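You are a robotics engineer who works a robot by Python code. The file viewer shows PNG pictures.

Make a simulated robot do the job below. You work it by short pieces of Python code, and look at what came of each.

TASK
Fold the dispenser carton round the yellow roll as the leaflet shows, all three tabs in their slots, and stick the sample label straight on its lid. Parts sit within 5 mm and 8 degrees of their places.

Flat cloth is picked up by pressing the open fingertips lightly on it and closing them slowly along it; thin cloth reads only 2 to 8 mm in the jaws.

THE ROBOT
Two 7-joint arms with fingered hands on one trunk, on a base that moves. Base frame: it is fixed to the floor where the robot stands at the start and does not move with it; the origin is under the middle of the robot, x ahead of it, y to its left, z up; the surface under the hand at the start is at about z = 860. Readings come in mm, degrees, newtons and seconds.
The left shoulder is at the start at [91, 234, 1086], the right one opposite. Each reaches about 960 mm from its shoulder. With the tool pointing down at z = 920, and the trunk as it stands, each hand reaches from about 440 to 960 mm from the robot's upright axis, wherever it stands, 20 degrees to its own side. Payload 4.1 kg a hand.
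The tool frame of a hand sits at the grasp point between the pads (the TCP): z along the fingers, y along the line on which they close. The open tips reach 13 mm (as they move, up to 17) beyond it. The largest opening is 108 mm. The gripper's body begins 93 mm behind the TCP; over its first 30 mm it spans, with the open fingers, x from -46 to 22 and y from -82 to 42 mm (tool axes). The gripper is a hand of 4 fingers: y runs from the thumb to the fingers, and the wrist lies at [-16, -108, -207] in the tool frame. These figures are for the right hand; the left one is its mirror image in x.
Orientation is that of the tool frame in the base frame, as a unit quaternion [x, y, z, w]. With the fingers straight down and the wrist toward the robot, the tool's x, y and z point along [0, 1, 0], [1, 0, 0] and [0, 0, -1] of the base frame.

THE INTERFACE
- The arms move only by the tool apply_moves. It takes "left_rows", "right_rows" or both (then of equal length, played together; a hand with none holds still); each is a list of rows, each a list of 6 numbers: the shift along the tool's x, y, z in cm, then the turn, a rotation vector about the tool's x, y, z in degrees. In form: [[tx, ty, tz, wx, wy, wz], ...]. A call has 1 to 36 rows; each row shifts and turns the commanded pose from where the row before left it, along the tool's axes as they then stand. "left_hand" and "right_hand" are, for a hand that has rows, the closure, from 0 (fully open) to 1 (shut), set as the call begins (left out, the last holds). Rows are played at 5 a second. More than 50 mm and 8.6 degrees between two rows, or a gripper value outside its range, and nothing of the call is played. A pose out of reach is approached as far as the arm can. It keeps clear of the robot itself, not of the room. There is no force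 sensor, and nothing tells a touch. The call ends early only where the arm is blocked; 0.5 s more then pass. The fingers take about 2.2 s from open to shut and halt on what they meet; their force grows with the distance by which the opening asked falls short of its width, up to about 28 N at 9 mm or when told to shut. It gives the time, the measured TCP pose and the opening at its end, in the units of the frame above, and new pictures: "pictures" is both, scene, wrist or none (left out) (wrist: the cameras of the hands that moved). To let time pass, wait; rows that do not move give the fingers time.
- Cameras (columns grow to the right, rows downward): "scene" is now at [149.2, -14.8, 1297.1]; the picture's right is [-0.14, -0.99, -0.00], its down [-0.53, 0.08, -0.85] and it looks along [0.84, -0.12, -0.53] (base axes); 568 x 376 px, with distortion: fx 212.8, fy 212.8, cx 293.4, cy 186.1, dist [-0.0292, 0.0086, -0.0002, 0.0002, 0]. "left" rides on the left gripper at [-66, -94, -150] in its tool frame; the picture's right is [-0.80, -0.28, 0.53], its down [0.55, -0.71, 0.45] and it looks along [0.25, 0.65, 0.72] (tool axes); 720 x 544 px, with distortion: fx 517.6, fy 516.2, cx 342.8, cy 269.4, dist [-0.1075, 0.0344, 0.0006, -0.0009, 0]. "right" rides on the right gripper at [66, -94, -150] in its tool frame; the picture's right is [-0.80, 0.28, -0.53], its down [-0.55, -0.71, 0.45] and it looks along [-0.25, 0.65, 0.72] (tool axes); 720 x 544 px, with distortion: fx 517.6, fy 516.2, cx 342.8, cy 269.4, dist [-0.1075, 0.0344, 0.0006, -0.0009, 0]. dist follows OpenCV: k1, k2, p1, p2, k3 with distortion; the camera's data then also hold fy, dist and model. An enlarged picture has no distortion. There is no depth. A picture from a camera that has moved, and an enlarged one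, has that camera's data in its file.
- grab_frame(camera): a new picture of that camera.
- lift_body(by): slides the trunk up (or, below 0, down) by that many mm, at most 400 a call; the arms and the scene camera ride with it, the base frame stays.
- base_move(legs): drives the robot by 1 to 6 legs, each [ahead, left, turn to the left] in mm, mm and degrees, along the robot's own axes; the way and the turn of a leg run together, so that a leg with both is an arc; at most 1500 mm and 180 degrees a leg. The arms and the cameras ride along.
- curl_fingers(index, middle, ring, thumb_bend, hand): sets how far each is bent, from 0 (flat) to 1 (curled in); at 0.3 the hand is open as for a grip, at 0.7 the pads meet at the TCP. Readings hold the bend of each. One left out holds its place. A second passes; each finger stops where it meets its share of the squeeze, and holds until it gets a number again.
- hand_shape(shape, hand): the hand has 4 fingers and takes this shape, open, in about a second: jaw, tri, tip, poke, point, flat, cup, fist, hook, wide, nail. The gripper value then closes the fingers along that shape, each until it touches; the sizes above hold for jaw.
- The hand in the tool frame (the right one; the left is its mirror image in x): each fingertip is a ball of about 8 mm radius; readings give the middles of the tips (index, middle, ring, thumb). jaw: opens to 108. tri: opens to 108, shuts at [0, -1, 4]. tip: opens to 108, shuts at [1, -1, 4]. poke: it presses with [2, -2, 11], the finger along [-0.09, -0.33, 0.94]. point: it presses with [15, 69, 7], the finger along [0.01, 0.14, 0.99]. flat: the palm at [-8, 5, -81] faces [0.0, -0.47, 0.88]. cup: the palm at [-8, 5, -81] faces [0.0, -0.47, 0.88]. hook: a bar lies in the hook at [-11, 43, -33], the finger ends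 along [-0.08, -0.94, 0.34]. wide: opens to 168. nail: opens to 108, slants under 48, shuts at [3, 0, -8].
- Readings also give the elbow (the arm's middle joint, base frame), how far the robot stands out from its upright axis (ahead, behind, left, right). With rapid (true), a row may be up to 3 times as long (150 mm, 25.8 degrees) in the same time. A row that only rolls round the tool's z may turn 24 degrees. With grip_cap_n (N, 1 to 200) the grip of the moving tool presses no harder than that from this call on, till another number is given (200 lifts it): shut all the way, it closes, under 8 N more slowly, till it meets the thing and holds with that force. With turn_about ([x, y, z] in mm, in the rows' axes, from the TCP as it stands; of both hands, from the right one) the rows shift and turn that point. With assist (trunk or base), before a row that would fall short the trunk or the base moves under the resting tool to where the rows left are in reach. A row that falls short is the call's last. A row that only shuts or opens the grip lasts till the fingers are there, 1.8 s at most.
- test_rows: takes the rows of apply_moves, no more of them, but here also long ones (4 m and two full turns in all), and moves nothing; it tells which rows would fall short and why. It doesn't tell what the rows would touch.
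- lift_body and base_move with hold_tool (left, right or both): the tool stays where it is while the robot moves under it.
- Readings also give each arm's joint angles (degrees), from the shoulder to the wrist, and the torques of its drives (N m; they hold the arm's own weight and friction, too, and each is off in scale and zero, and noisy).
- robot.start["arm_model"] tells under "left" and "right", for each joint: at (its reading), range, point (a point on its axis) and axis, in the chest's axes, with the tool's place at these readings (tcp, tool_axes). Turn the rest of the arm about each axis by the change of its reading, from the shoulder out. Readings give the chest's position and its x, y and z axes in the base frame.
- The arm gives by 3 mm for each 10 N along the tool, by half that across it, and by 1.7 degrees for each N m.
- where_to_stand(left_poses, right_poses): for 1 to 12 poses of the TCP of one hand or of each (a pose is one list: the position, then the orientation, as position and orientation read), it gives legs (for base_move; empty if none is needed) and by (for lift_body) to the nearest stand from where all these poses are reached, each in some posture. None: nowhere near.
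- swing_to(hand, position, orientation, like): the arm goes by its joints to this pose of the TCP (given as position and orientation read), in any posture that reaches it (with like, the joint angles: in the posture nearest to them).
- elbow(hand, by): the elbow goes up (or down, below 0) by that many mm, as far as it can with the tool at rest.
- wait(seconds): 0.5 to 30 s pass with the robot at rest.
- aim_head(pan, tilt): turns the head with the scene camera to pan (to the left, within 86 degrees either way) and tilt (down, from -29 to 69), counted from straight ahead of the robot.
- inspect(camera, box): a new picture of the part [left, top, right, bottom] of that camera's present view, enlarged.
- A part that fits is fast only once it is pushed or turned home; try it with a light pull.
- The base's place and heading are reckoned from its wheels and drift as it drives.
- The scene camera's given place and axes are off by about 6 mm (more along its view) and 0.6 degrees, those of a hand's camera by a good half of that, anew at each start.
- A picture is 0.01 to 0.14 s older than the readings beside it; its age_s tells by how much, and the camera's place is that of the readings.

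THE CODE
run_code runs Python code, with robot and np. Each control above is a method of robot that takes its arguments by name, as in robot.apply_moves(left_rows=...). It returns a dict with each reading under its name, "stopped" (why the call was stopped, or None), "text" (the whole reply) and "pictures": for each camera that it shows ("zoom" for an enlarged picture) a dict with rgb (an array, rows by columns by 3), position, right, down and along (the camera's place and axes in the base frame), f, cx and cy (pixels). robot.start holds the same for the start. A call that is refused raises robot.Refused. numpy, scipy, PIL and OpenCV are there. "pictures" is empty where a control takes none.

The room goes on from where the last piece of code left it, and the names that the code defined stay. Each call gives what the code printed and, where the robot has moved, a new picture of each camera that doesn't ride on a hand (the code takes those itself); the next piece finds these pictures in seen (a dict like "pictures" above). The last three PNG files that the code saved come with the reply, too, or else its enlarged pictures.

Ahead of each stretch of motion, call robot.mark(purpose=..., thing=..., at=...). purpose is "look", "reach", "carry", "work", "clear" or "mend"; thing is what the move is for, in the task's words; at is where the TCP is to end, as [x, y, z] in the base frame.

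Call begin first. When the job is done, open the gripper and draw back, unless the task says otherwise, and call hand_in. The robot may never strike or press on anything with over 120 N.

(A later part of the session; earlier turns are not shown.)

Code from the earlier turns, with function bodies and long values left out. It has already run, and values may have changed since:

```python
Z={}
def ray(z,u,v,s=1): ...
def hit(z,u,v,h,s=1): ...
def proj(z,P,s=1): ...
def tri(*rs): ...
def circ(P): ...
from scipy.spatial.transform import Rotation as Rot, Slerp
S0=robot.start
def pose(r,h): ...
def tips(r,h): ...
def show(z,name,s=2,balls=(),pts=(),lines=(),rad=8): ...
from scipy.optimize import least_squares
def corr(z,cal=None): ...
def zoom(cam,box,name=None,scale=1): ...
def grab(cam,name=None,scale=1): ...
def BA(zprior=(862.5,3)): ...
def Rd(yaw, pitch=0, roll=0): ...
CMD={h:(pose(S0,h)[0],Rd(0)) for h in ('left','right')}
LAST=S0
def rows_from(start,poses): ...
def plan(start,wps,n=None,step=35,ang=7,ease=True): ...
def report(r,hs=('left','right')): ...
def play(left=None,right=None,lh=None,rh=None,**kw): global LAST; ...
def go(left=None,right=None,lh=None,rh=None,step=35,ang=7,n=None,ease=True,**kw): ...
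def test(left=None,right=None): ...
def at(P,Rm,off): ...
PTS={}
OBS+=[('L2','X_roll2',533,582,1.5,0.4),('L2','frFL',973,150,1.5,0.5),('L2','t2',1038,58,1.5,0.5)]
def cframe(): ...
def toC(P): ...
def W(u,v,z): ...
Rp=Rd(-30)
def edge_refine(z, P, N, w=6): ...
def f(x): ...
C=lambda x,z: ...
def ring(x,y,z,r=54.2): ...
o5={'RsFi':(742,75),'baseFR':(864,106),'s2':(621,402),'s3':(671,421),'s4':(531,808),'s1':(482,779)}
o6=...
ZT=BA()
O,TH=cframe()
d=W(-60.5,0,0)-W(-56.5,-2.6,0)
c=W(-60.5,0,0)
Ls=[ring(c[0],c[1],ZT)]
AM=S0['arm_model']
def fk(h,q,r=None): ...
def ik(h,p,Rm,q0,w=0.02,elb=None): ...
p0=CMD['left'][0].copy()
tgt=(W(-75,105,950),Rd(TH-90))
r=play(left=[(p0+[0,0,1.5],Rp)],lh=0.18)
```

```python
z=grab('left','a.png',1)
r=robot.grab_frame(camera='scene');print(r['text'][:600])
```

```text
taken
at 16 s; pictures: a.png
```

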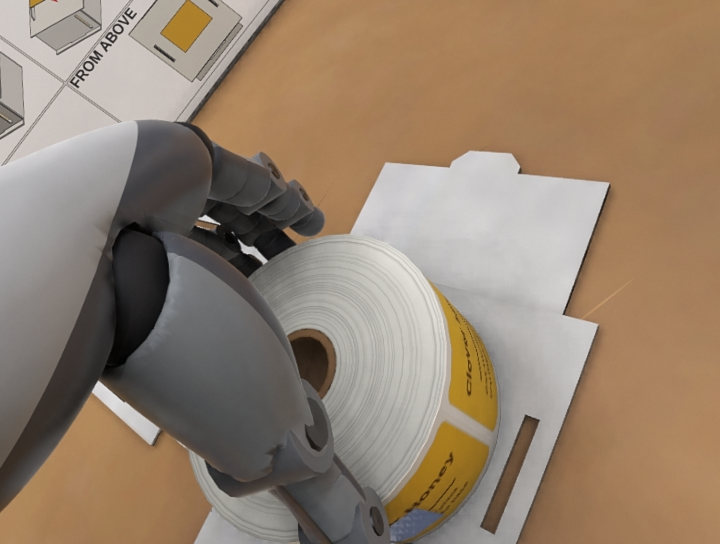

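```python
p0=CMD['left'][0].copy()
tgt=(W(-75,112,945),Rd(TH-90))
robot.mark(purpose="clear",thing="yellow roll",at=tgt[0].tolist())
r=go(left=[(p0+[0,0,38],Rp),(W(-68,40,958),Rd(-50)),tgt],step=30)
robot.mark(purpose="reach",thing="carton's left side flap",at=tgt[0].tolist())
r=robot.hand_shape(shape="nail",hand="left");print(r['left_fingertips'],r['left_opening'],r['left_bend']);LAST=r
Z['L7']=grab('left','a.png',1.5)
Z['s7']=zoom('scene',[170,170,310,290]);show(corr(Z['s7']),'b.png',2,tips(r,'left'))
```

```text
t 19.0 stopped None
left [500.8  67.8 946.3] err [-1.9 -0.6  1.3] rot [-0.2  0.1  0.4] open 138.1 q [62, 53, -38, 132, 91, -76, 7] elbow [382.0, 474.0, 1022.0]
[[-0.2, 62.6, 2.9], [10.1, -3.8, -46.9], [27.6, -7.7, -55.2], [7.2, -60.9, 1.7]] 104.8 [0.3, 0.91, 0.92, 0.32]
at 20 s; pictures: scene, a.png, b.png
```

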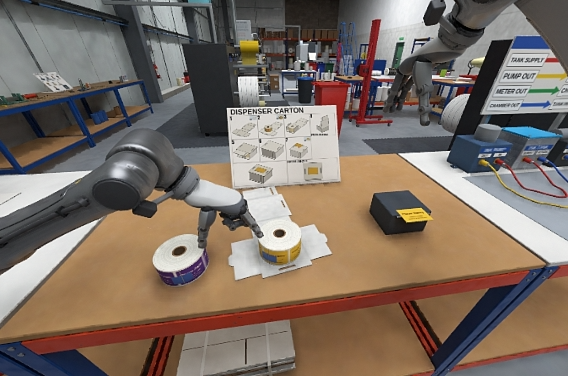

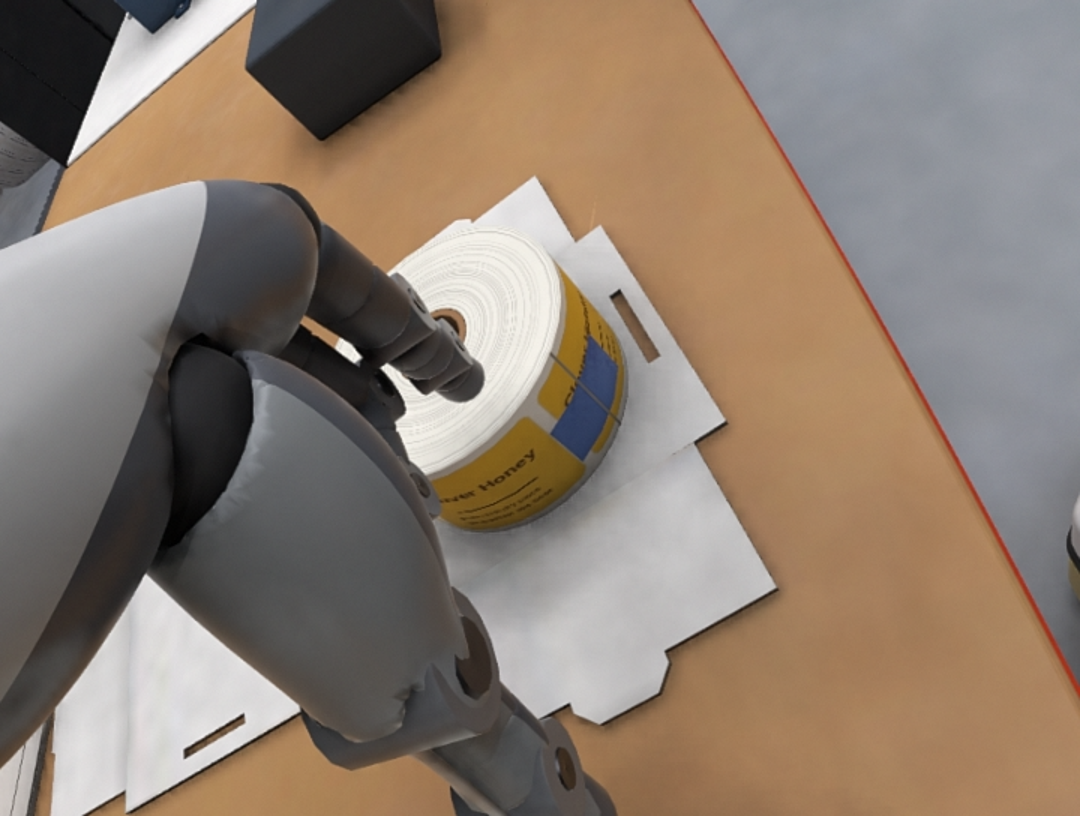

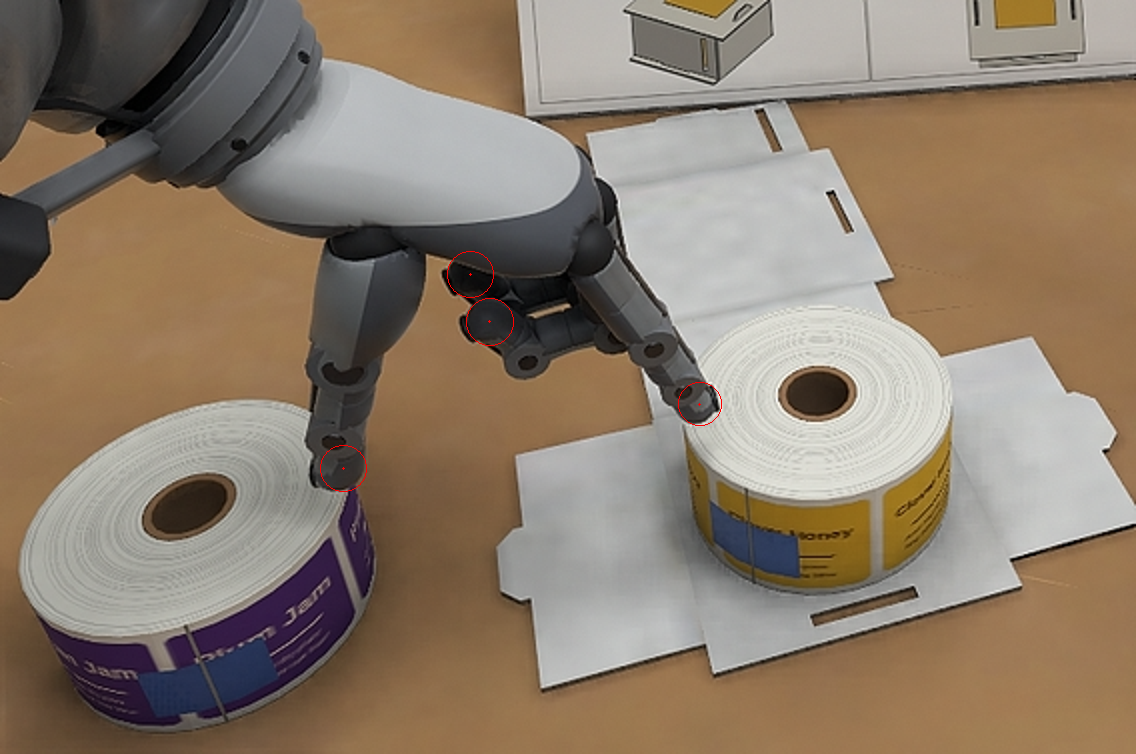

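```python
for k,p in {'RsF':(535,177),'RsFi':(575,241),'baseFR':(601,226),'baseFL':(726,421),'LsFi':(693,442),'LsF':(777,588),'Lt6':(667,650),'Lt4':(661,694),'Lt3':(601,724),'lidFL':(126,811),'s3':(619,289),'s4':(661,357),'sl4':(245,721),'sl1':(184,757)}.items(): OBS.append(('L7',k,*p,1.5,0.45))
ZT=BA();O,TH=cframe();print(O,TH)
tgt=(W(-100,113,905),Rd(TH-90))
robot.mark(purpose="reach",thing="carton's left side flap",at=tgt[0].tolist())
r=go(left=[(W(-92,113,942),Rd(TH-90)),tgt],lh=0.64,n=8)
print(r['left_fingertips'],r['left_opening'],r['left_bend'])
Z['L8']=grab('left','a.png',1.5)
Z['s8']=zoom('scene',[190,200,280,280]);show(corr(Z['s8']),'b.png',2,tips(r,'left'))
```

```text
z 864.84 +- 0.67 rms 0.5 {'scene': [-1.73, 0.42, 2.99, 0.34, 0.5, -0.06], 'left': [0.13, 3.4, -2.01, -0.14, 0.25, -0.07], 'right': [-1.52, 1.64, 0.48, -0.18, -0.21, -0.32]}
bad []
[595.  -29.7] 9.830423360832224
t 22.0 stopped None
left [474.8  64.7 906.9] err [-2.3  0.1  1.9] rot [-0.1 -0.   0.1] open 40.2 q [57, 53, -41, 137, 85, -74, 9] elbow [372.0, 482.0, 988.0]
[[-1.3, 26.6, -8.1], [9.5, -4.0, -51.0], [27.4, -7.4, -59.8], [1.2, -28.2, -9.4]] 40.2 [0.62, 0.93, 0.95, 0.3]
at 22 s; pictures: scene, a.png, b.png
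```

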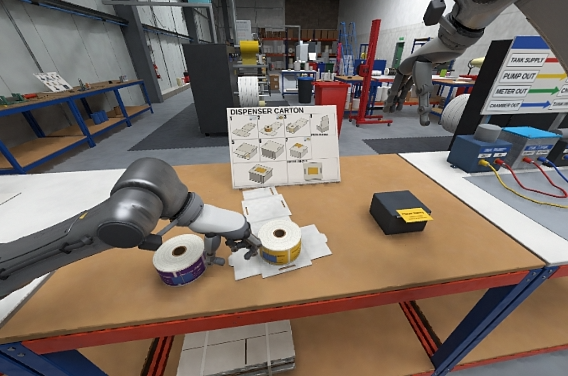

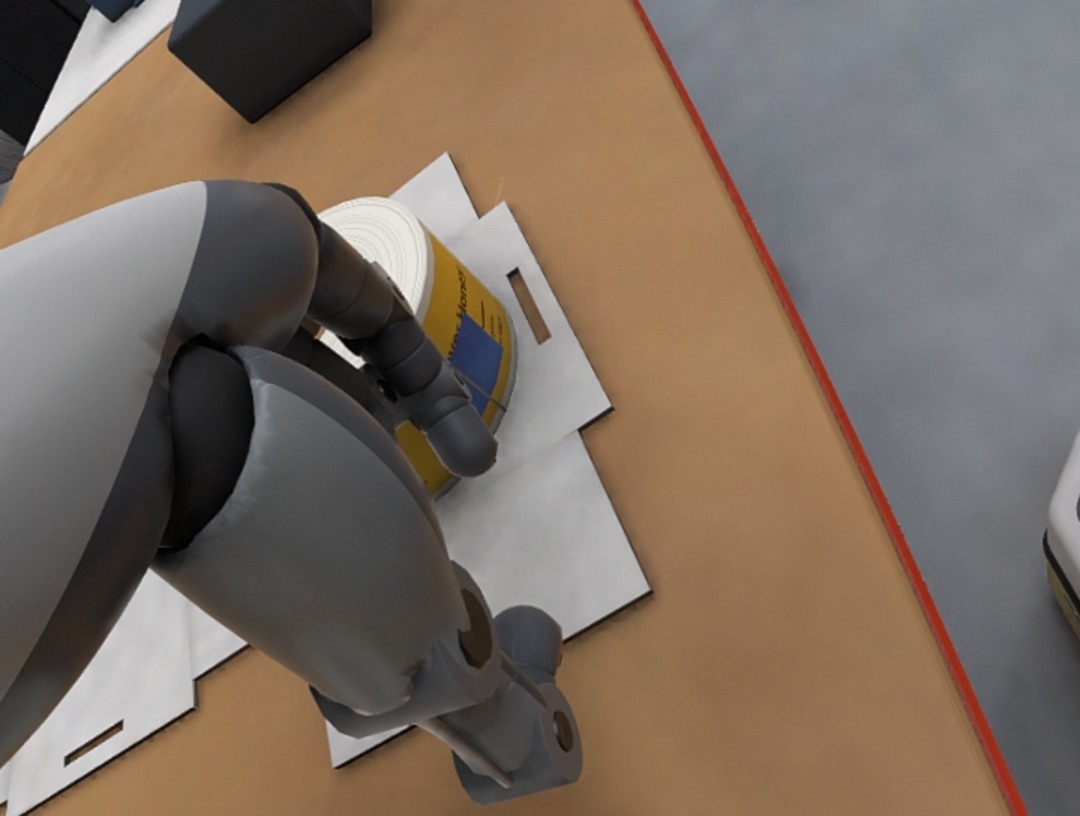

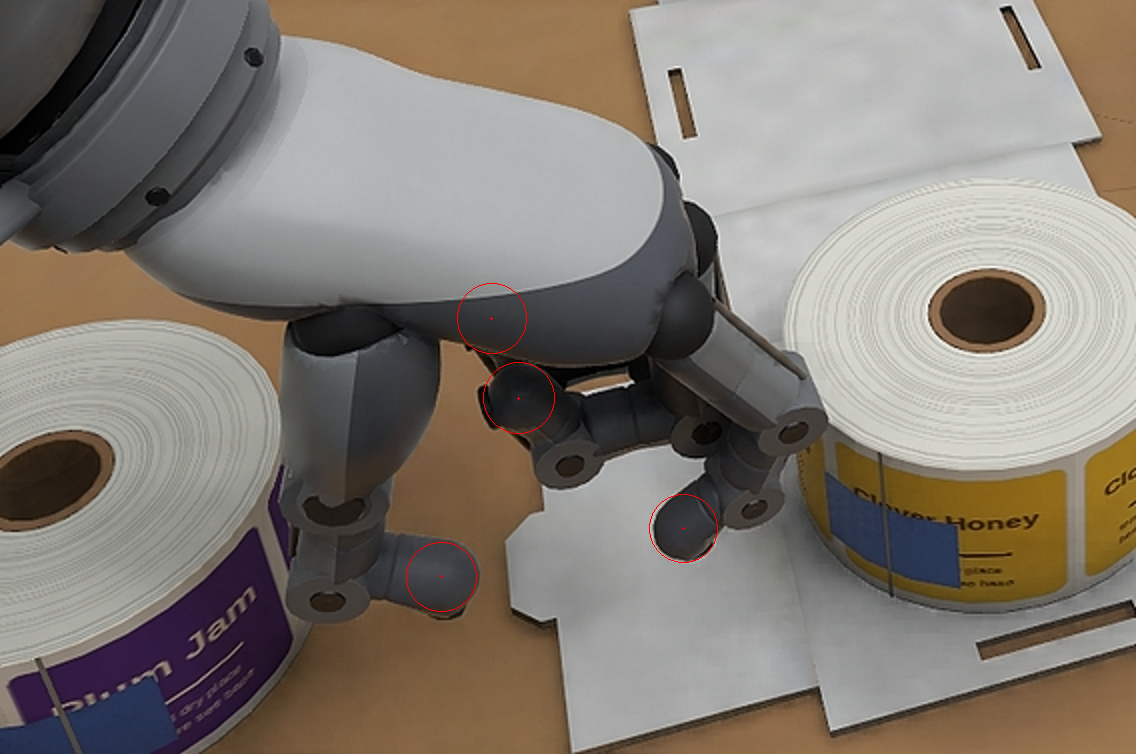

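```python
Z['s8a']=zoom('scene',[200,250,230,274]);show(corr(Z['s8a']),'a.png',2,tips(r,'left'))
Z['s8b']=zoom('scene',[236,242,266,264]);show(corr(Z['s8b']),'b.png',2,tips(r,'left'))
Z['L8a']=zoom('left',[270,260,410,544]);show(corr(Z['L8a']),'c.png',1.5,tips(r,'left'))
p,Rm=pose(r,'left')
z=corr(Z['s8'])
def toolhit(z,u,v,s,p,Rm,x):
    o,d=ray(z,u,v,s);o=Rm.T@(o-p);d=Rm.T@d;return o+d*(x-o[0])/d[0]
for nm,uv,x in (('thumb IP',(325,600),-9),('thumb MP',(330,510),-9),('idx DIP',(753,508),-11),('idx PIP',(793,431),-13),('idx MCP',(680,320),-16),('mid DIP',(570,465),0),('mid PIP',(705,432),-1),('thumb nail',(462,612),0),('idx nail',(705,553),-3)): print(nm,toolhit(z,*uv,2,p,Rm,x))
```

```text
thumb IP [ -9.  -50.8 -22.9]
thumb MP [ -9.  -44.6 -49.7]
idx DIP [-11.   42.5 -20.2]
idx PIP [-13.   53.5 -44. ]
idx MCP [-16.   32.6 -87.8]
mid DIP [  0.    4.4 -36.4]
mid PIP [ -1.   34.8 -37.6]
thumb nail [  0.  -25.7   2.6]
idx nail [-3.  30.5  0.2]
at 22 s; pictures: a.png, b.png, c.png
```

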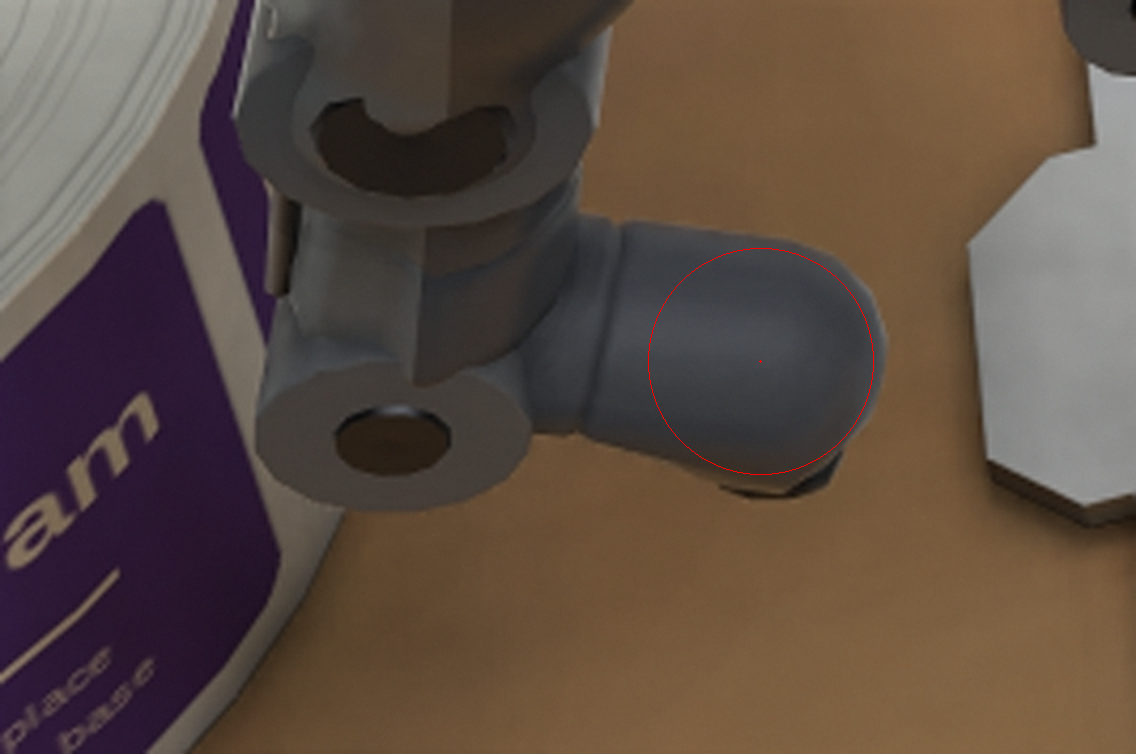

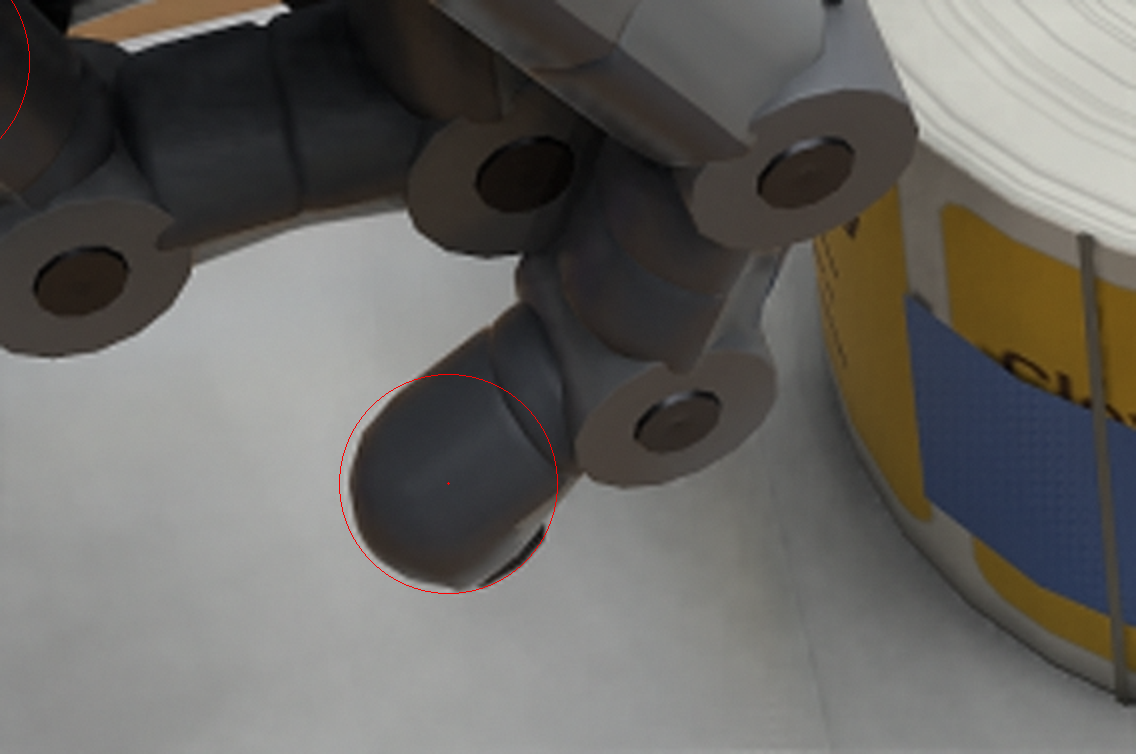

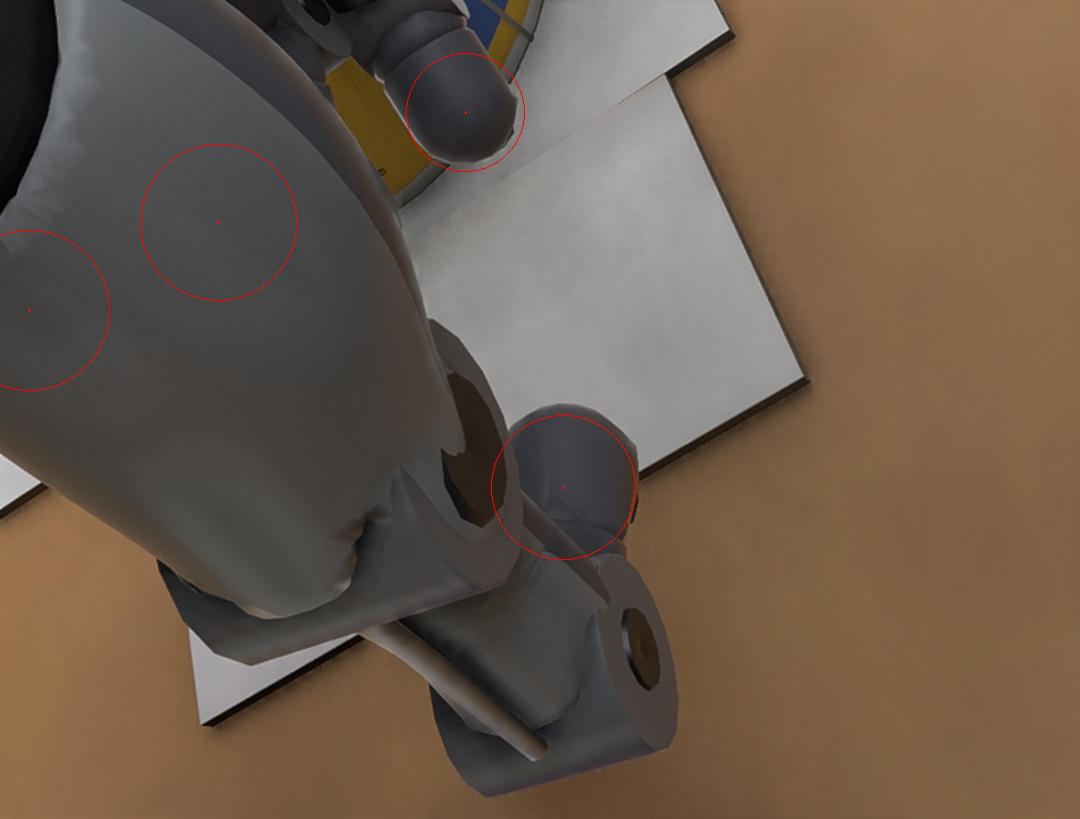

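```python
q0=np.array(LAST['right_joint angles'])
for P in (W(-100,-150,1000),W(-100,-190,1040)):
    q1,e,el=ik('right',P,Rd(TH+90),np.array([60,53,-35,125,95,-80,-15.]));print(P,q1,e,el)
    for s in np.linspace(0,1,9):
        a,b,pts=fk('right',q0+(q1-q0)*s);print('  ',a,pts[3],pts[5])
```

```text
[ 522.  -194.6 1000. ] [ 59.8  61.  -23.3 115.4 117.8 -91.8 -29.1] 0.005663862159517899 [ 348.9 -515.6 1040.7]
   [ 587.9 -331.9 1186. ] [ 309.7 -535.5 1177.5] [ 479.3 -348.1 1392.6]
   [ 551.6 -183.4 1241.7] [ 318.3 -533.2 1162.9] [ 464.3 -341.1 1391. ]
   [ 490.9 -115.1 1363.9] [ 326.  -530.9 1147.4] [ 460.5 -345.7 1390. ]
   [ 490.9 -148.8 1491.6] [ 332.6 -528.5 1131.1] [ 470.5 -355.7 1384.1]
   [ 582.3 -227.9 1536.5] [ 338.2 -526.1 1114.1] [ 492.3 -363.8 1368.6]
   [ 704.2 -272.6 1452.4] [ 342.7 -523.6 1096.5] [ 519.9 -363.8 1340.8]
   [ 754.4 -251.5 1275.6] [ 345.9 -521.1 1078.3] [ 544.8 -352.3 1301.6]
   [ 679.7 -203.6 1098.8] [ 348.  -518.4 1059.7] [ 559.  -329.4 1254.9]
   [ 522.  -194.6 1000. ] [ 348.9 -515.6 1040.7] [ 556.6 -298.5 1206.8]
[ 528.9 -234.  1040. ] [ 62.1  63.8 -19.9 109.6 122.4 -97.4 -32. ] 0.006847783254342385 [ 341.9 -524.1 1062.5]
   [ 587.9 -331.9 1186. ] [ 309.7 -535.5 1177.5] [ 479.3 -348.1 1392.6]
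   [ 552.4 -185.9 1252.5] [ 316.4 -534.1 1164.9] [ 462.4 -346.6 1396.9]
   [ 492.7 -126.1 1387.3] [ 322.4 -532.7 1151.7] [ 457.2 -357.  1401.3]
   [ 494.7 -175.1 1521.8] [ 327.7 -531.3 1138. ] [ 466.4 -373.  1400.2]
   [ 588.3 -270.3 1565.2] [ 332.2 -529.9 1123.7] [ 488.1 -387.1 1388.9]
   [ 710.8 -324.  1476.2] [ 335.9 -528.5 1109. ] [ 516.5 -392.7 1365.4]
   [ 759.6 -302.1 1299. ] [ 338.8 -527.1 1093.8] [ 543.5 -386.  1330.9]
   [ 683.7 -247.8 1129.3] [ 340.8 -525.6 1078.3] [ 561.  -366.6 1289.3]
   [ 528.9 -234.  1040. ] [ 341.9 -524.1 1062.5] [ 563.4 -337.9 1246.8]
at 22 s; pictures: none, as the robot has not moved
```

```python
for P in (W(-100,-125,965),):
    q1,e,el=ik('right',P,Rd(TH+90),np.array([72,68,-60,105,-70,65,125.]));print(P,q1,e,el)
    for s in np.linspace(0,1,9):
        a,b,pts=fk('right',q0+(q1-q0)*s);print('  ',a,pts[3],pts[5])
for P,Rm in ((W(-100,-105,865),Rd(TH+90)),(W(-100,-45,905),Rd(TH+90,20)),(W(50,-60,865),Rd(TH+90)),(W(0,-40,900),Rd(TH+90,50)),(np.array([560,-385,925]),Rd(95)),(W(-75,0,935),Rd(TH+90)),(W(-130,0,900),Rd(TH+45))):
    print(P,ik('right',P,Rm,q1),ik('right',P,Rm,np.array([60,53,-35,125,95,-80,-15.])))
```

```text
[ 517.8 -169.9  965. ] [ 71.6  68.2 -58.3  98.7 -56.3  74.8 123.4] 0.0032050664889195614 [ 343.3 -522.9 1100.8]
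   [ 587.9 -331.9 1186. ] [ 309.7 -535.5 1177.5] [ 479.3 -348.1 1392.6]
   [ 597.  -283.5 1164.1] [ 315.4 -533.8 1169. ] [ 493.4 -336.1 1367.2]
   [ 608.8 -246.1 1146.1] [ 320.6 -532.2 1160.1] [ 506.1 -324.9 1341.1]
   [ 620.4 -222.4 1125.5] [ 325.5 -530.5 1150.9] [ 517.3 -314.5 1314.2]
   [ 626.5 -210.7 1097.1] [ 329.9 -528.9 1141.3] [ 527.1 -304.9 1286.8]
   [ 620.6 -205.9 1060.4] [ 333.9 -527.4 1131.5] [ 535.5 -296.1 1258.8]
   [ 598.5 -201.1 1020.4] [ 337.5 -525.8 1121.5] [ 542.5 -288.  1230.4]
   [ 561.6 -190.2  985.9] [ 340.6 -524.4 1111.2] [ 548.1 -280.5 1201.4]
   [ 517.8 -169.9  965. ] [ 343.3 -522.9 1100.8] [ 552.3 -273.7 1171.9]
[ 514.4 -150.2  865. ] (array([ 64.1,  64.4, -62.2, 100.5, -63.3,  66.2, 121.5]), np.float64(0.0018906399617187831), array([ 347.8, -518.1, 1052.1])) (array([ 49.7,  56. , -33.6, 122. , 102.6, -80.7, -30.9]), np.float64(0.004145912702424604), array([ 338.7, -506.4,  969.5]))
[504.1 -91.1 905. ] (array([ 56.2,  60.6, -53.8, 101.4, -51.3,  59.4, 115.9]), np.float64(0.004340370775274431), array([ 343.5, -513.9, 1006.4])) (array([ 44.1,  49.7, -23.8, 121.1, 110. , -73.5, -32.3]), np.float64(0.006180320365811502), array([ 334.6, -487.9,  923.9]))
[654.5 -80.3 865. ] (array([ 74.3,  43.7, -66.4,  66.4, -61.5,  73.4, 111. ]), np.float64(0.009318750654574761), array([ 435.8, -398.1, 1045.2])) (array([ 64.1,  38.2, -40.3,  89.4,  97.8, -85.2, -42.2]), np.float64(0.011744492449133727), array([ 427.5, -389. ,  982.3]))
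[601.8 -69.1 900. ] (array([ 46.5,  41.5, -42.2,  74.2, -33.5,  69.6,  92. ]), np.float64(0.009827938942564727), array([ 360.7, -437.1,  895.8])) (array([ 40.1,  30.6,  -9.8,  91.5, 120.8, -79.4, -55.5]), np.float64(0.013990404418911657), array([ 348. , -396. ,  843.1]))
[ 560 -385  925] (array([ 59.8,  80.5, -57.1,  78.5, -50.1,  85.6,  94.6]), np.float64(0.007205092810282635), array([ 265.5, -576.3, 1095.6])) (array([ 44.1,  70.5, -16.8,  98.2, 116.5, -97.8, -55.5]), np.float64(0.010612782037620243), array([ 270.3, -569.4, 1020.2]))
[521.1 -42.5 935. ] (array([ 77.3,  52.7, -63.9,  96.9, -64.3,  67. , 135.6]), np.float64(0.0037207190563005514), array([ 413.7, -441.8, 1086.4])) (array([ 64. ,  44.6, -37.9, 118.7, 100.5, -82.2, -17. ]), np.float64(0.0024999190468223183), array([ 413.2, -426.1, 1001.2]))
[466.9 -51.9 900. ] (array([ 135.5,   48.8, -147. ,  125.5,  -46.8,   -3.9,  172. ]), np.float64(0.9834103674411353), array([ 338.2, -341. , 1368.3])) (array([ 51.4,  43.2, -39.2, 143.8,  62.1, -90.2,  38.7]), np.float64(0.01546841662895239), array([ 377.2, -439.7,  927.5]))
at 22 s; pictures: none, as the robot has not moved
```

```python
P=W(-100,-125,965);Rr=Rd(TH+90)
tgt=(W(-100,-108,895),Rr)
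robot.mark(purpose="reach",thing="carton's right side flap",at=tgt[0].tolist())
r=robot.swing_to(hand="right",position=P.tolist(),orientation=Rot.from_matrix(Rr).as_quat().tolist(),like=[float(v) for v in q1]);LAST=r
CMD['right']=(P,Rr);report(r)
Z['R1']=grab('right','a.png',1.5)
r=robot.hand_shape(shape="nail",hand="right");LAST=r
```

```text
t 27.6 stopped None
left [474.8  64.9 907.2] err [-2.3  0.3  2.2] rot [-0.1  0.1  0.1] open 40.5 q [57, 53, -41, 137, 84, -74, 9] elbow [371.0, 482.0, 992.0]
right [ 517.  -169.9  964.7] err [-0.8  0.  -0.3] rot [-0.4  0.1 -0. ] open 107.8 q [71, 69, -58, 100, -56, 74, 124] elbow [341.0, -525.0, 1102.0]
at 29 s; pictures: scene, a.png
```

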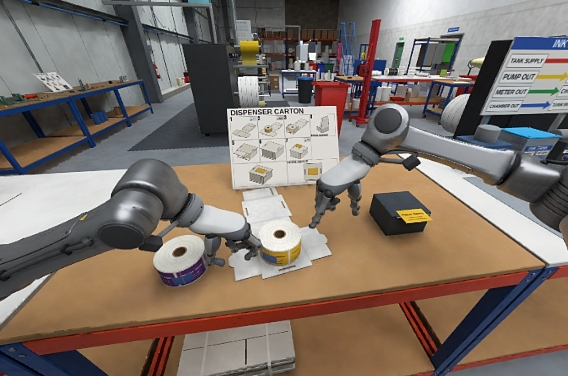

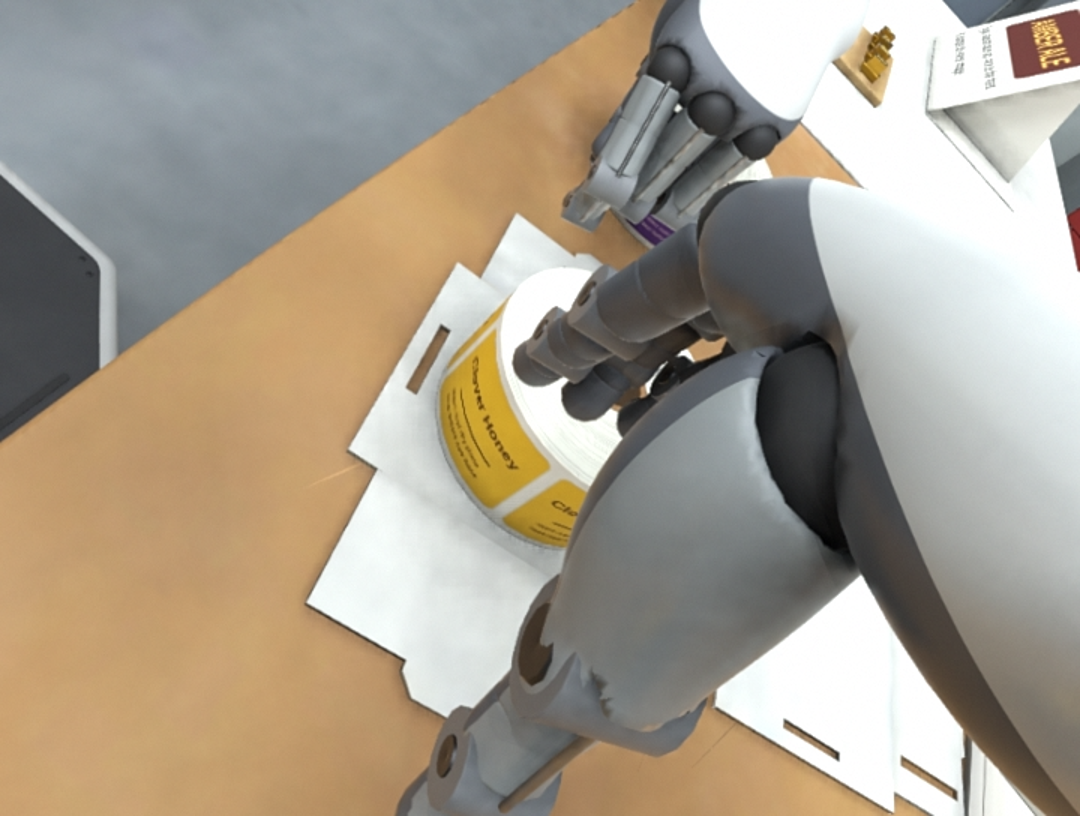

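```python
for k,p in {'LsF':(516,213),'LsFi':(480,278),'baseFL':(457,262),'baseFR':(347,450),'RsFi':(377,467),'RsF':(305,602),'Rt6':(405,659),'Rt4':(409,698),'s4':(441,324),'s3':(405,388),'s2':(415,393),'s1':(451,330),'lidFR':(893,811),'sr4':(785,718),'sr2':(837,760)}.items(): OBS.append(('R1',k,*p,1.5,0.45))
ZT=BA();O,TH=cframe();print(O,TH)
SG={'left':1,'right':-1}
THB={'left':np.array([1.0,-28.3,-9.2]),'right':np.array([-1.0,-28.3,-9.2])}
BIAS={'left':np.array([-2.2,0,1.2]),'right':np.array([-0.8,0,0.])}
def thumb(h,u,v,z,p,yaw=0,roll=0): return at(W(u,SG[h]*v,z)-BIAS[h],Rd(TH-SG[h]*(90+yaw),p,roll),THB[h])
def where(r):
    for h in ('left','right'):
        T=tips(r,h);print(h,'thumb',toC(T[3]),round(T[3][2],1),'idx',toC(T[0]),round(T[0][2],1),r[h+'_fingertips'][3],r[h+'_fingertips'][0],r[h+'_joint torques'])
a,b=thumb('left',-99,133,879,5),thumb('right',-99,133,879,5)
robot.mark(purpose="reach",thing="carton's side flaps",at=b[0].tolist())
r=go(left=[a],right=[thumb('right',-99,140,930,3),b],rh=0.64,n=9)
where(r)
Z['L9']=grab('left','a.png',1.5);Z['R9']=grab('right','b.png',1.5)
Z['s9']=zoom('scene',[200,205,360,295]);show(corr(Z['s9']),'c.png',2,[*tips(r,'left')[[0,3]],*tips(r,'right')[[0,3]]])
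```

```text
z 864.58 +- 0.59 rms 0.52 {'scene': [-1.65, 0.48, 2.78, 0.33, 0.51, -0.05], 'left': [0.2, 3.39, -1.95, -0.14, 0.27, -0.06], 'right': [2.31, 2.4, -0.45, -0.11, -0.39, -0.42]}
bad []
[594.9 -29.8] 9.826352648512563
t 30.8 stopped None
left [477.8  56.8 871.6] err [-3.1  1.2  0.5] rot [0.2 0.2 0.2] open 40.5 q [50, 52, -42, 137, 78, -68, 6] elbow [354.0, 483.0, 958.0]
right [ 514.1 -150.   872.4] err [-0.9 -0.6  0.1] rot [ 0.   0.2 -0. ] open 38.2 q [61, 65, -60, 101, -60, 65, 118] elbow [338.0, -524.0, 1044.0]
left thumb [-99.4 134.2] 878.6 idx [-102.    79.5] 881.9 [1.2, -28.2, -9.4] [-1.3, 26.6, -8.1] [14.51, 7.89, 12.48, 0.58, -1.39, 0.95, 0.26]
right thumb [ -99.2 -132.8] 878.7 idx [-100.7  -78.6] 881.9 [-0.9, -27.5, -8.7] [0.5, 26.7, -7.2] [21.49, 11.54, 8.3, 0.67, 1.56, -0.15, 0.48]
at 31 s; pictures: scene, a.png, b.png, c.png
```

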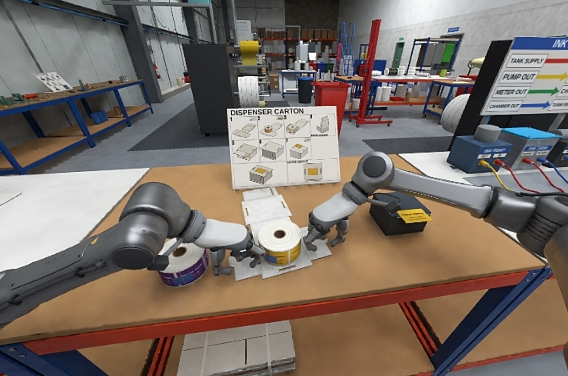

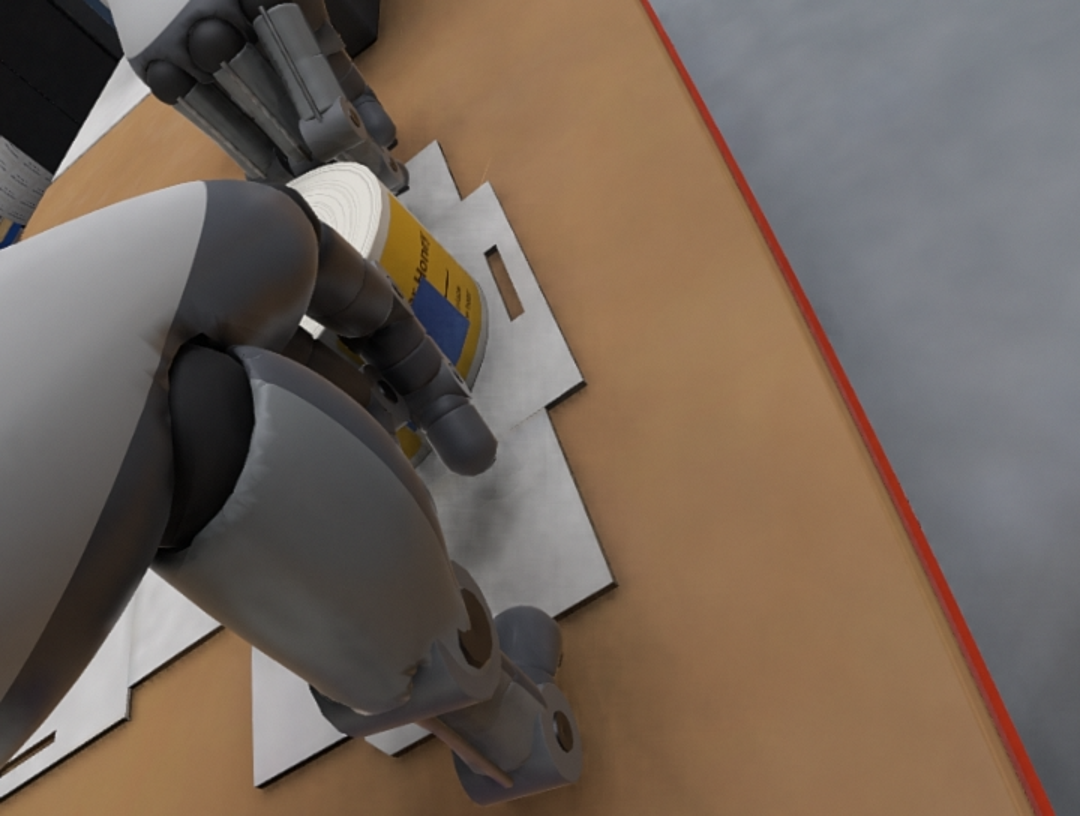

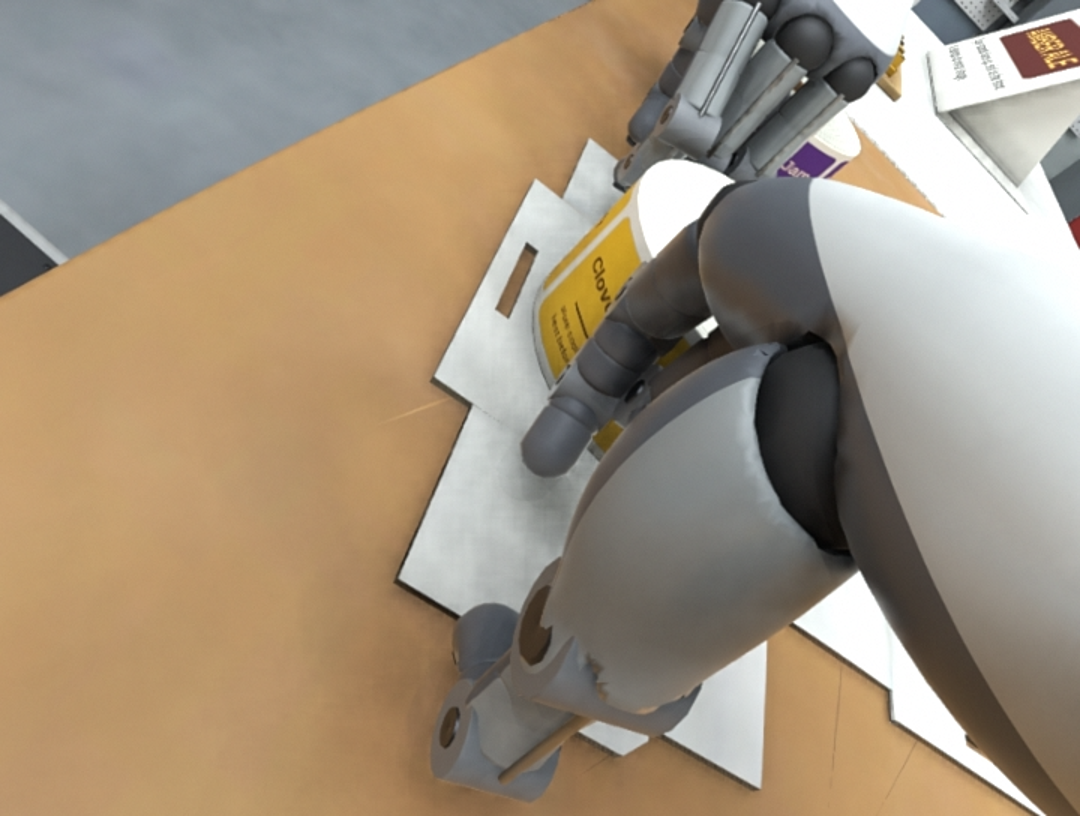

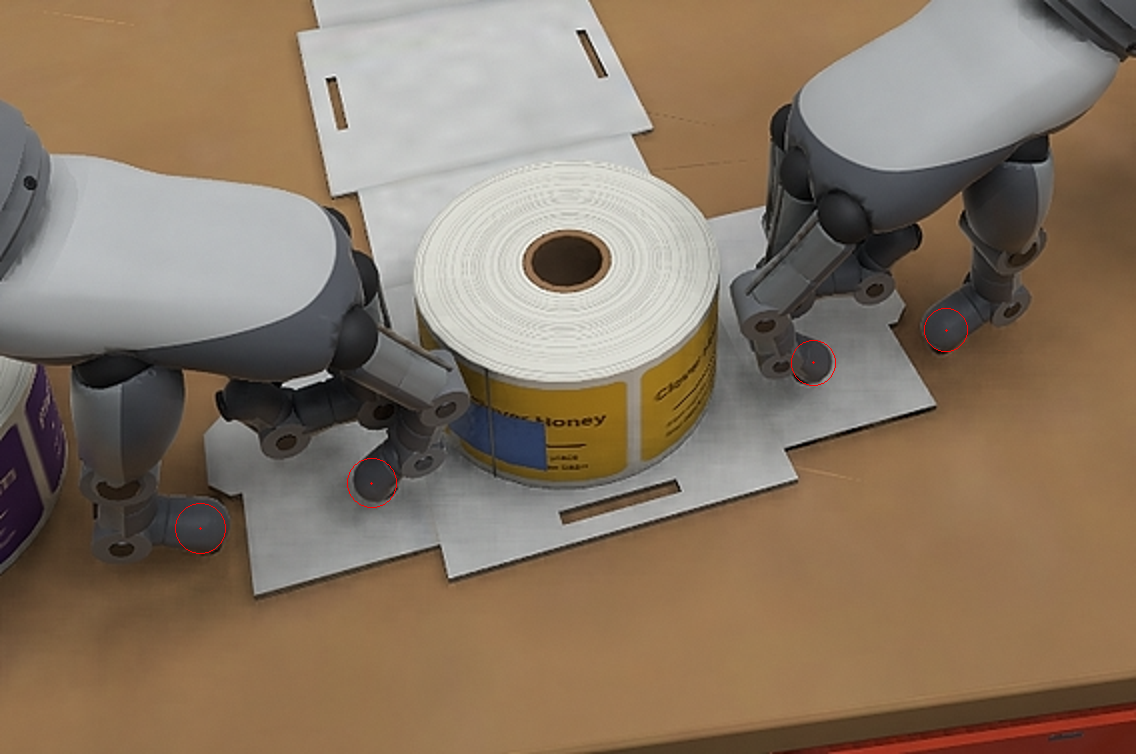

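```python
THB={'left':np.array([0.0,-19.5,-9.2]),'right':np.array([0.0,-19.5,-9.2])}
BIAS={'left':np.array([-2.8,0.6,0.6]),'right':np.array([-0.8,-0.3,0.])}
a,b=thumb('left',-104,132,870.5,5),thumb('right',-104,132,870.5,5)
robot.mark(purpose="reach",thing="carton's side flaps",at=b[0].tolist())
r=go(left=[thumb('left',-103,133,877,5),a],right=[thumb('right',-103,133,877,5),b],lh=0.8,rh=0.8,n=5,grip_cap_n=20)
where(r)
def views(tag):
    Z['L'+tag]=zoom('left',[270,300,470,500],'a.png',1.2);Z['R'+tag]=zoom('right',[230,300,430,500],'b.png',1.2)
    Z['s'+tag]=zoom('scene',[200,205,360,295],'c.png',2)
views('10')
```

```text
t 32.3 stopped None
left [474.   62.2 863.5] err [-2.2  0.2  1.1] rot [0.  0.1 0.2] open 20.7 q [49, 53, -42, 138, 78, -68, 5] elbow [343.0, 493.0, 953.0]
right [ 512.8 -157.4  863.6] err [0.5 0.  0.6] rot [ 0.   0.2 -0. ] open 20.7 q [60, 66, -60, 101, -60, 65, 117] elbow [330.0, -529.0, 1040.0]
left thumb [-102.7  131.1] 870.8 idx [-105.8   94. ] 872.4 [0.7, -19.1, -9.0] [-2.3, 18.0, -7.4] [14.29, 8.22, 11.36, 1.5, -1.07, 0.75, 0.2]
right thumb [-102.3 -131.6] 870.6 idx [-104.8  -95.1] 871.9 [-0.4, -19.2, -8.7] [2.1, 17.2, -6.8] [21.32, 10.66, 8.59, 1.43, 1.45, -0.16, 0.52]
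at 32 s; pictures: scene, a.png, b.png, c.png
```

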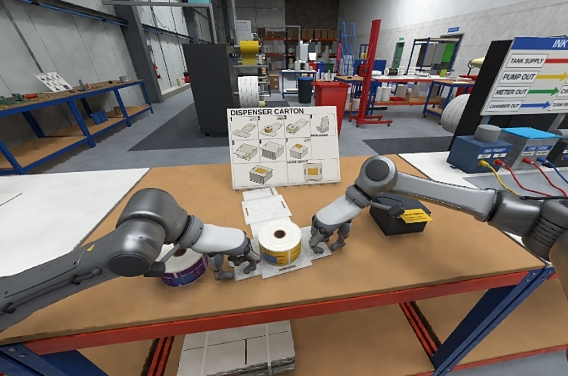

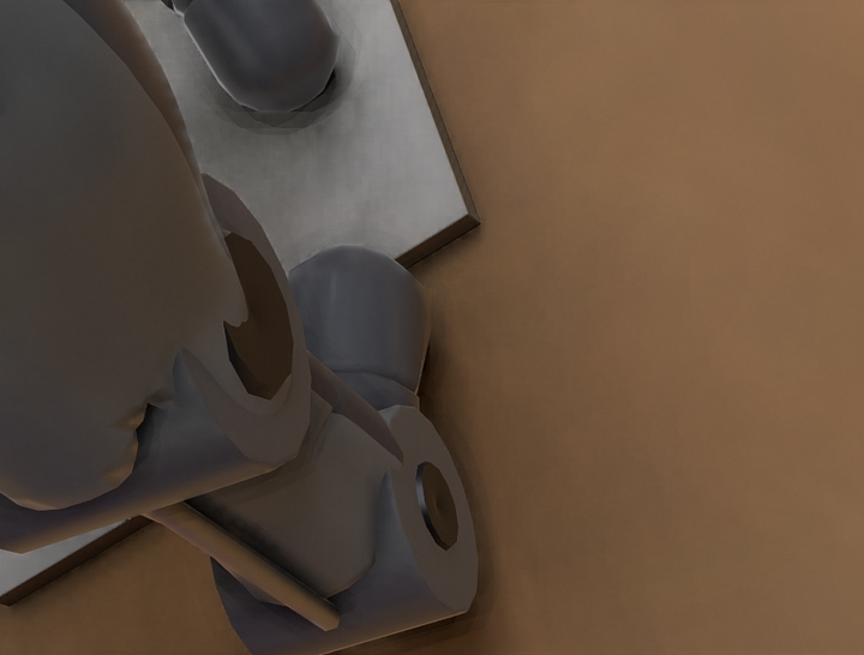

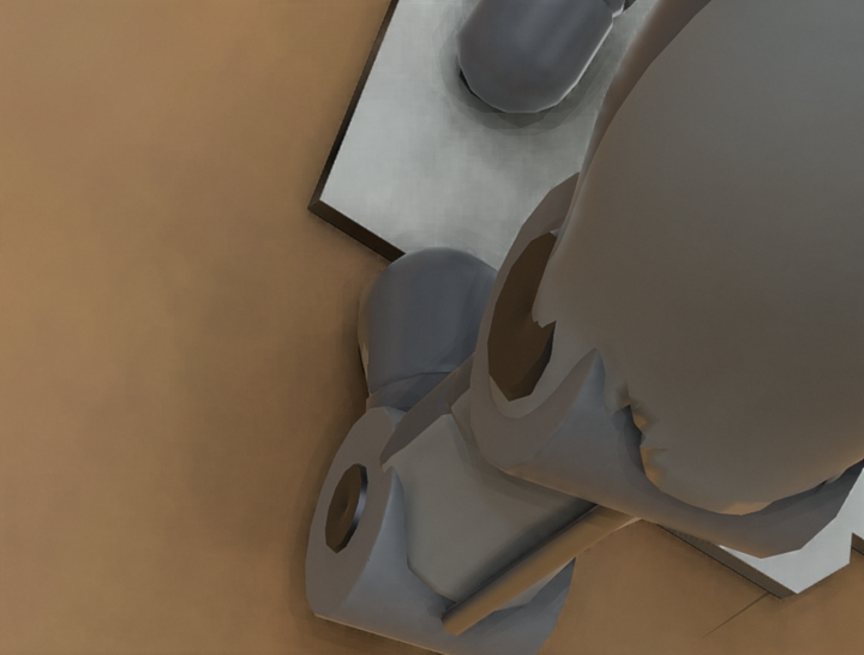

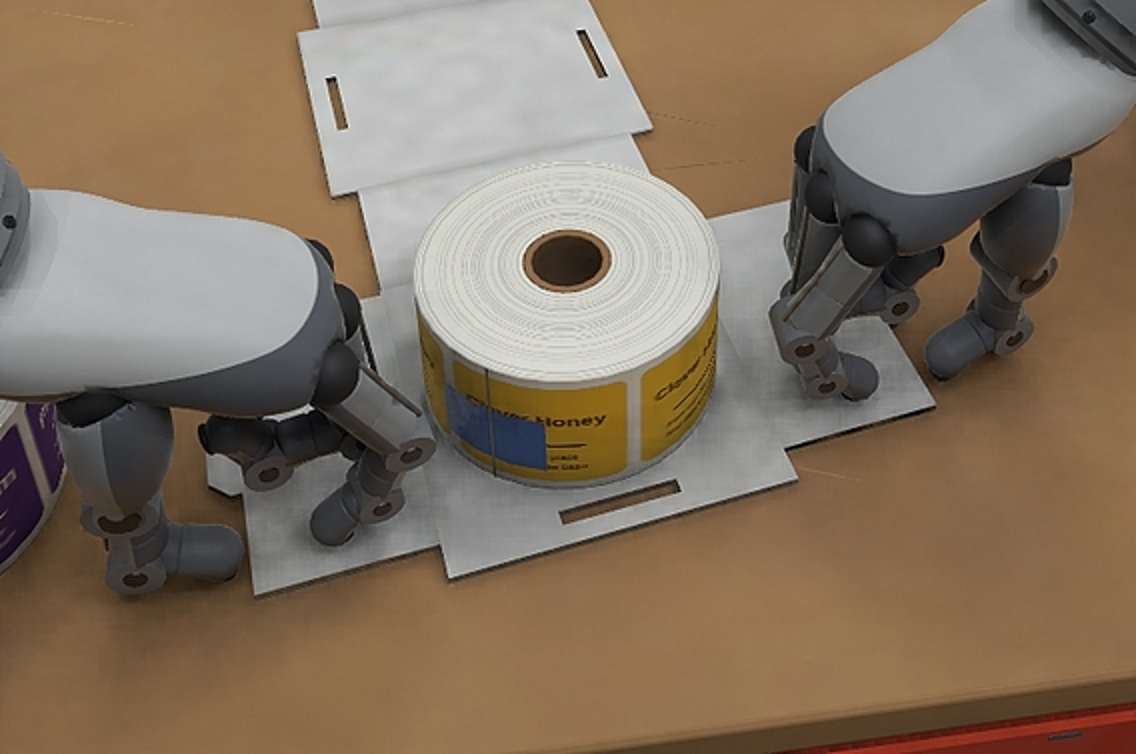

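```python
THB={'left':np.array([0.5,-19.2,-9.0]),'right':np.array([-0.5,-19.2,-9.0])}
def both(seq): return {h:[thumb(h,*s) for s in seq] for h in ('left','right')}
seq=[(-104,131,869.5,9),(-104,129.5,868.8,12),(-104,127.5,868.8,12),(-104,125.5,868.8,12),(-104,124,868.8,12)]
robot.mark(purpose="work",thing="carton's side flaps",at=thumb('right',*seq[-1])[0].tolist())
r=play(**both(seq));where(r);views('11')
```

```text
t 33.8 stopped None
left [473.8  55.2 864.2] err [-3.3  1.6  0.8] rot [0.1 0.  0.1] open 23.3 q [44, 53, -40, 138, 77, -62, 2] elbow [327.0, 500.0, 934.0]
right [ 510.5 -150.7  864.8] err [ 0.1 -1.5  0.8] rot [ 0.1 -0.1 -0.1] open 24.5 q [55, 66, -57, 101, -55, 63, 112] elbow [322.0, -537.0, 1023.0]
left thumb [-105.   127.6] 867.4 idx [-106.4   87.7] 874.7 [-0.2, -22.0, -7.9] [-1.5, 18.6, -6.8] [13.82, 7.25, 10.39, 1.41, -1.07, 1.79, 0.25]
right thumb [-103.8 -128. ] 868.8 idx [-105.3  -87.7] 877.3 [0.0, -22.0, -8.7] [1.4, 19.2, -8.7] [21.95, 9.42, 8.04, 2.47, 1.62, -0.63, 0.5]
at 34 s; pictures: scene, a.png, b.png, c.png
```

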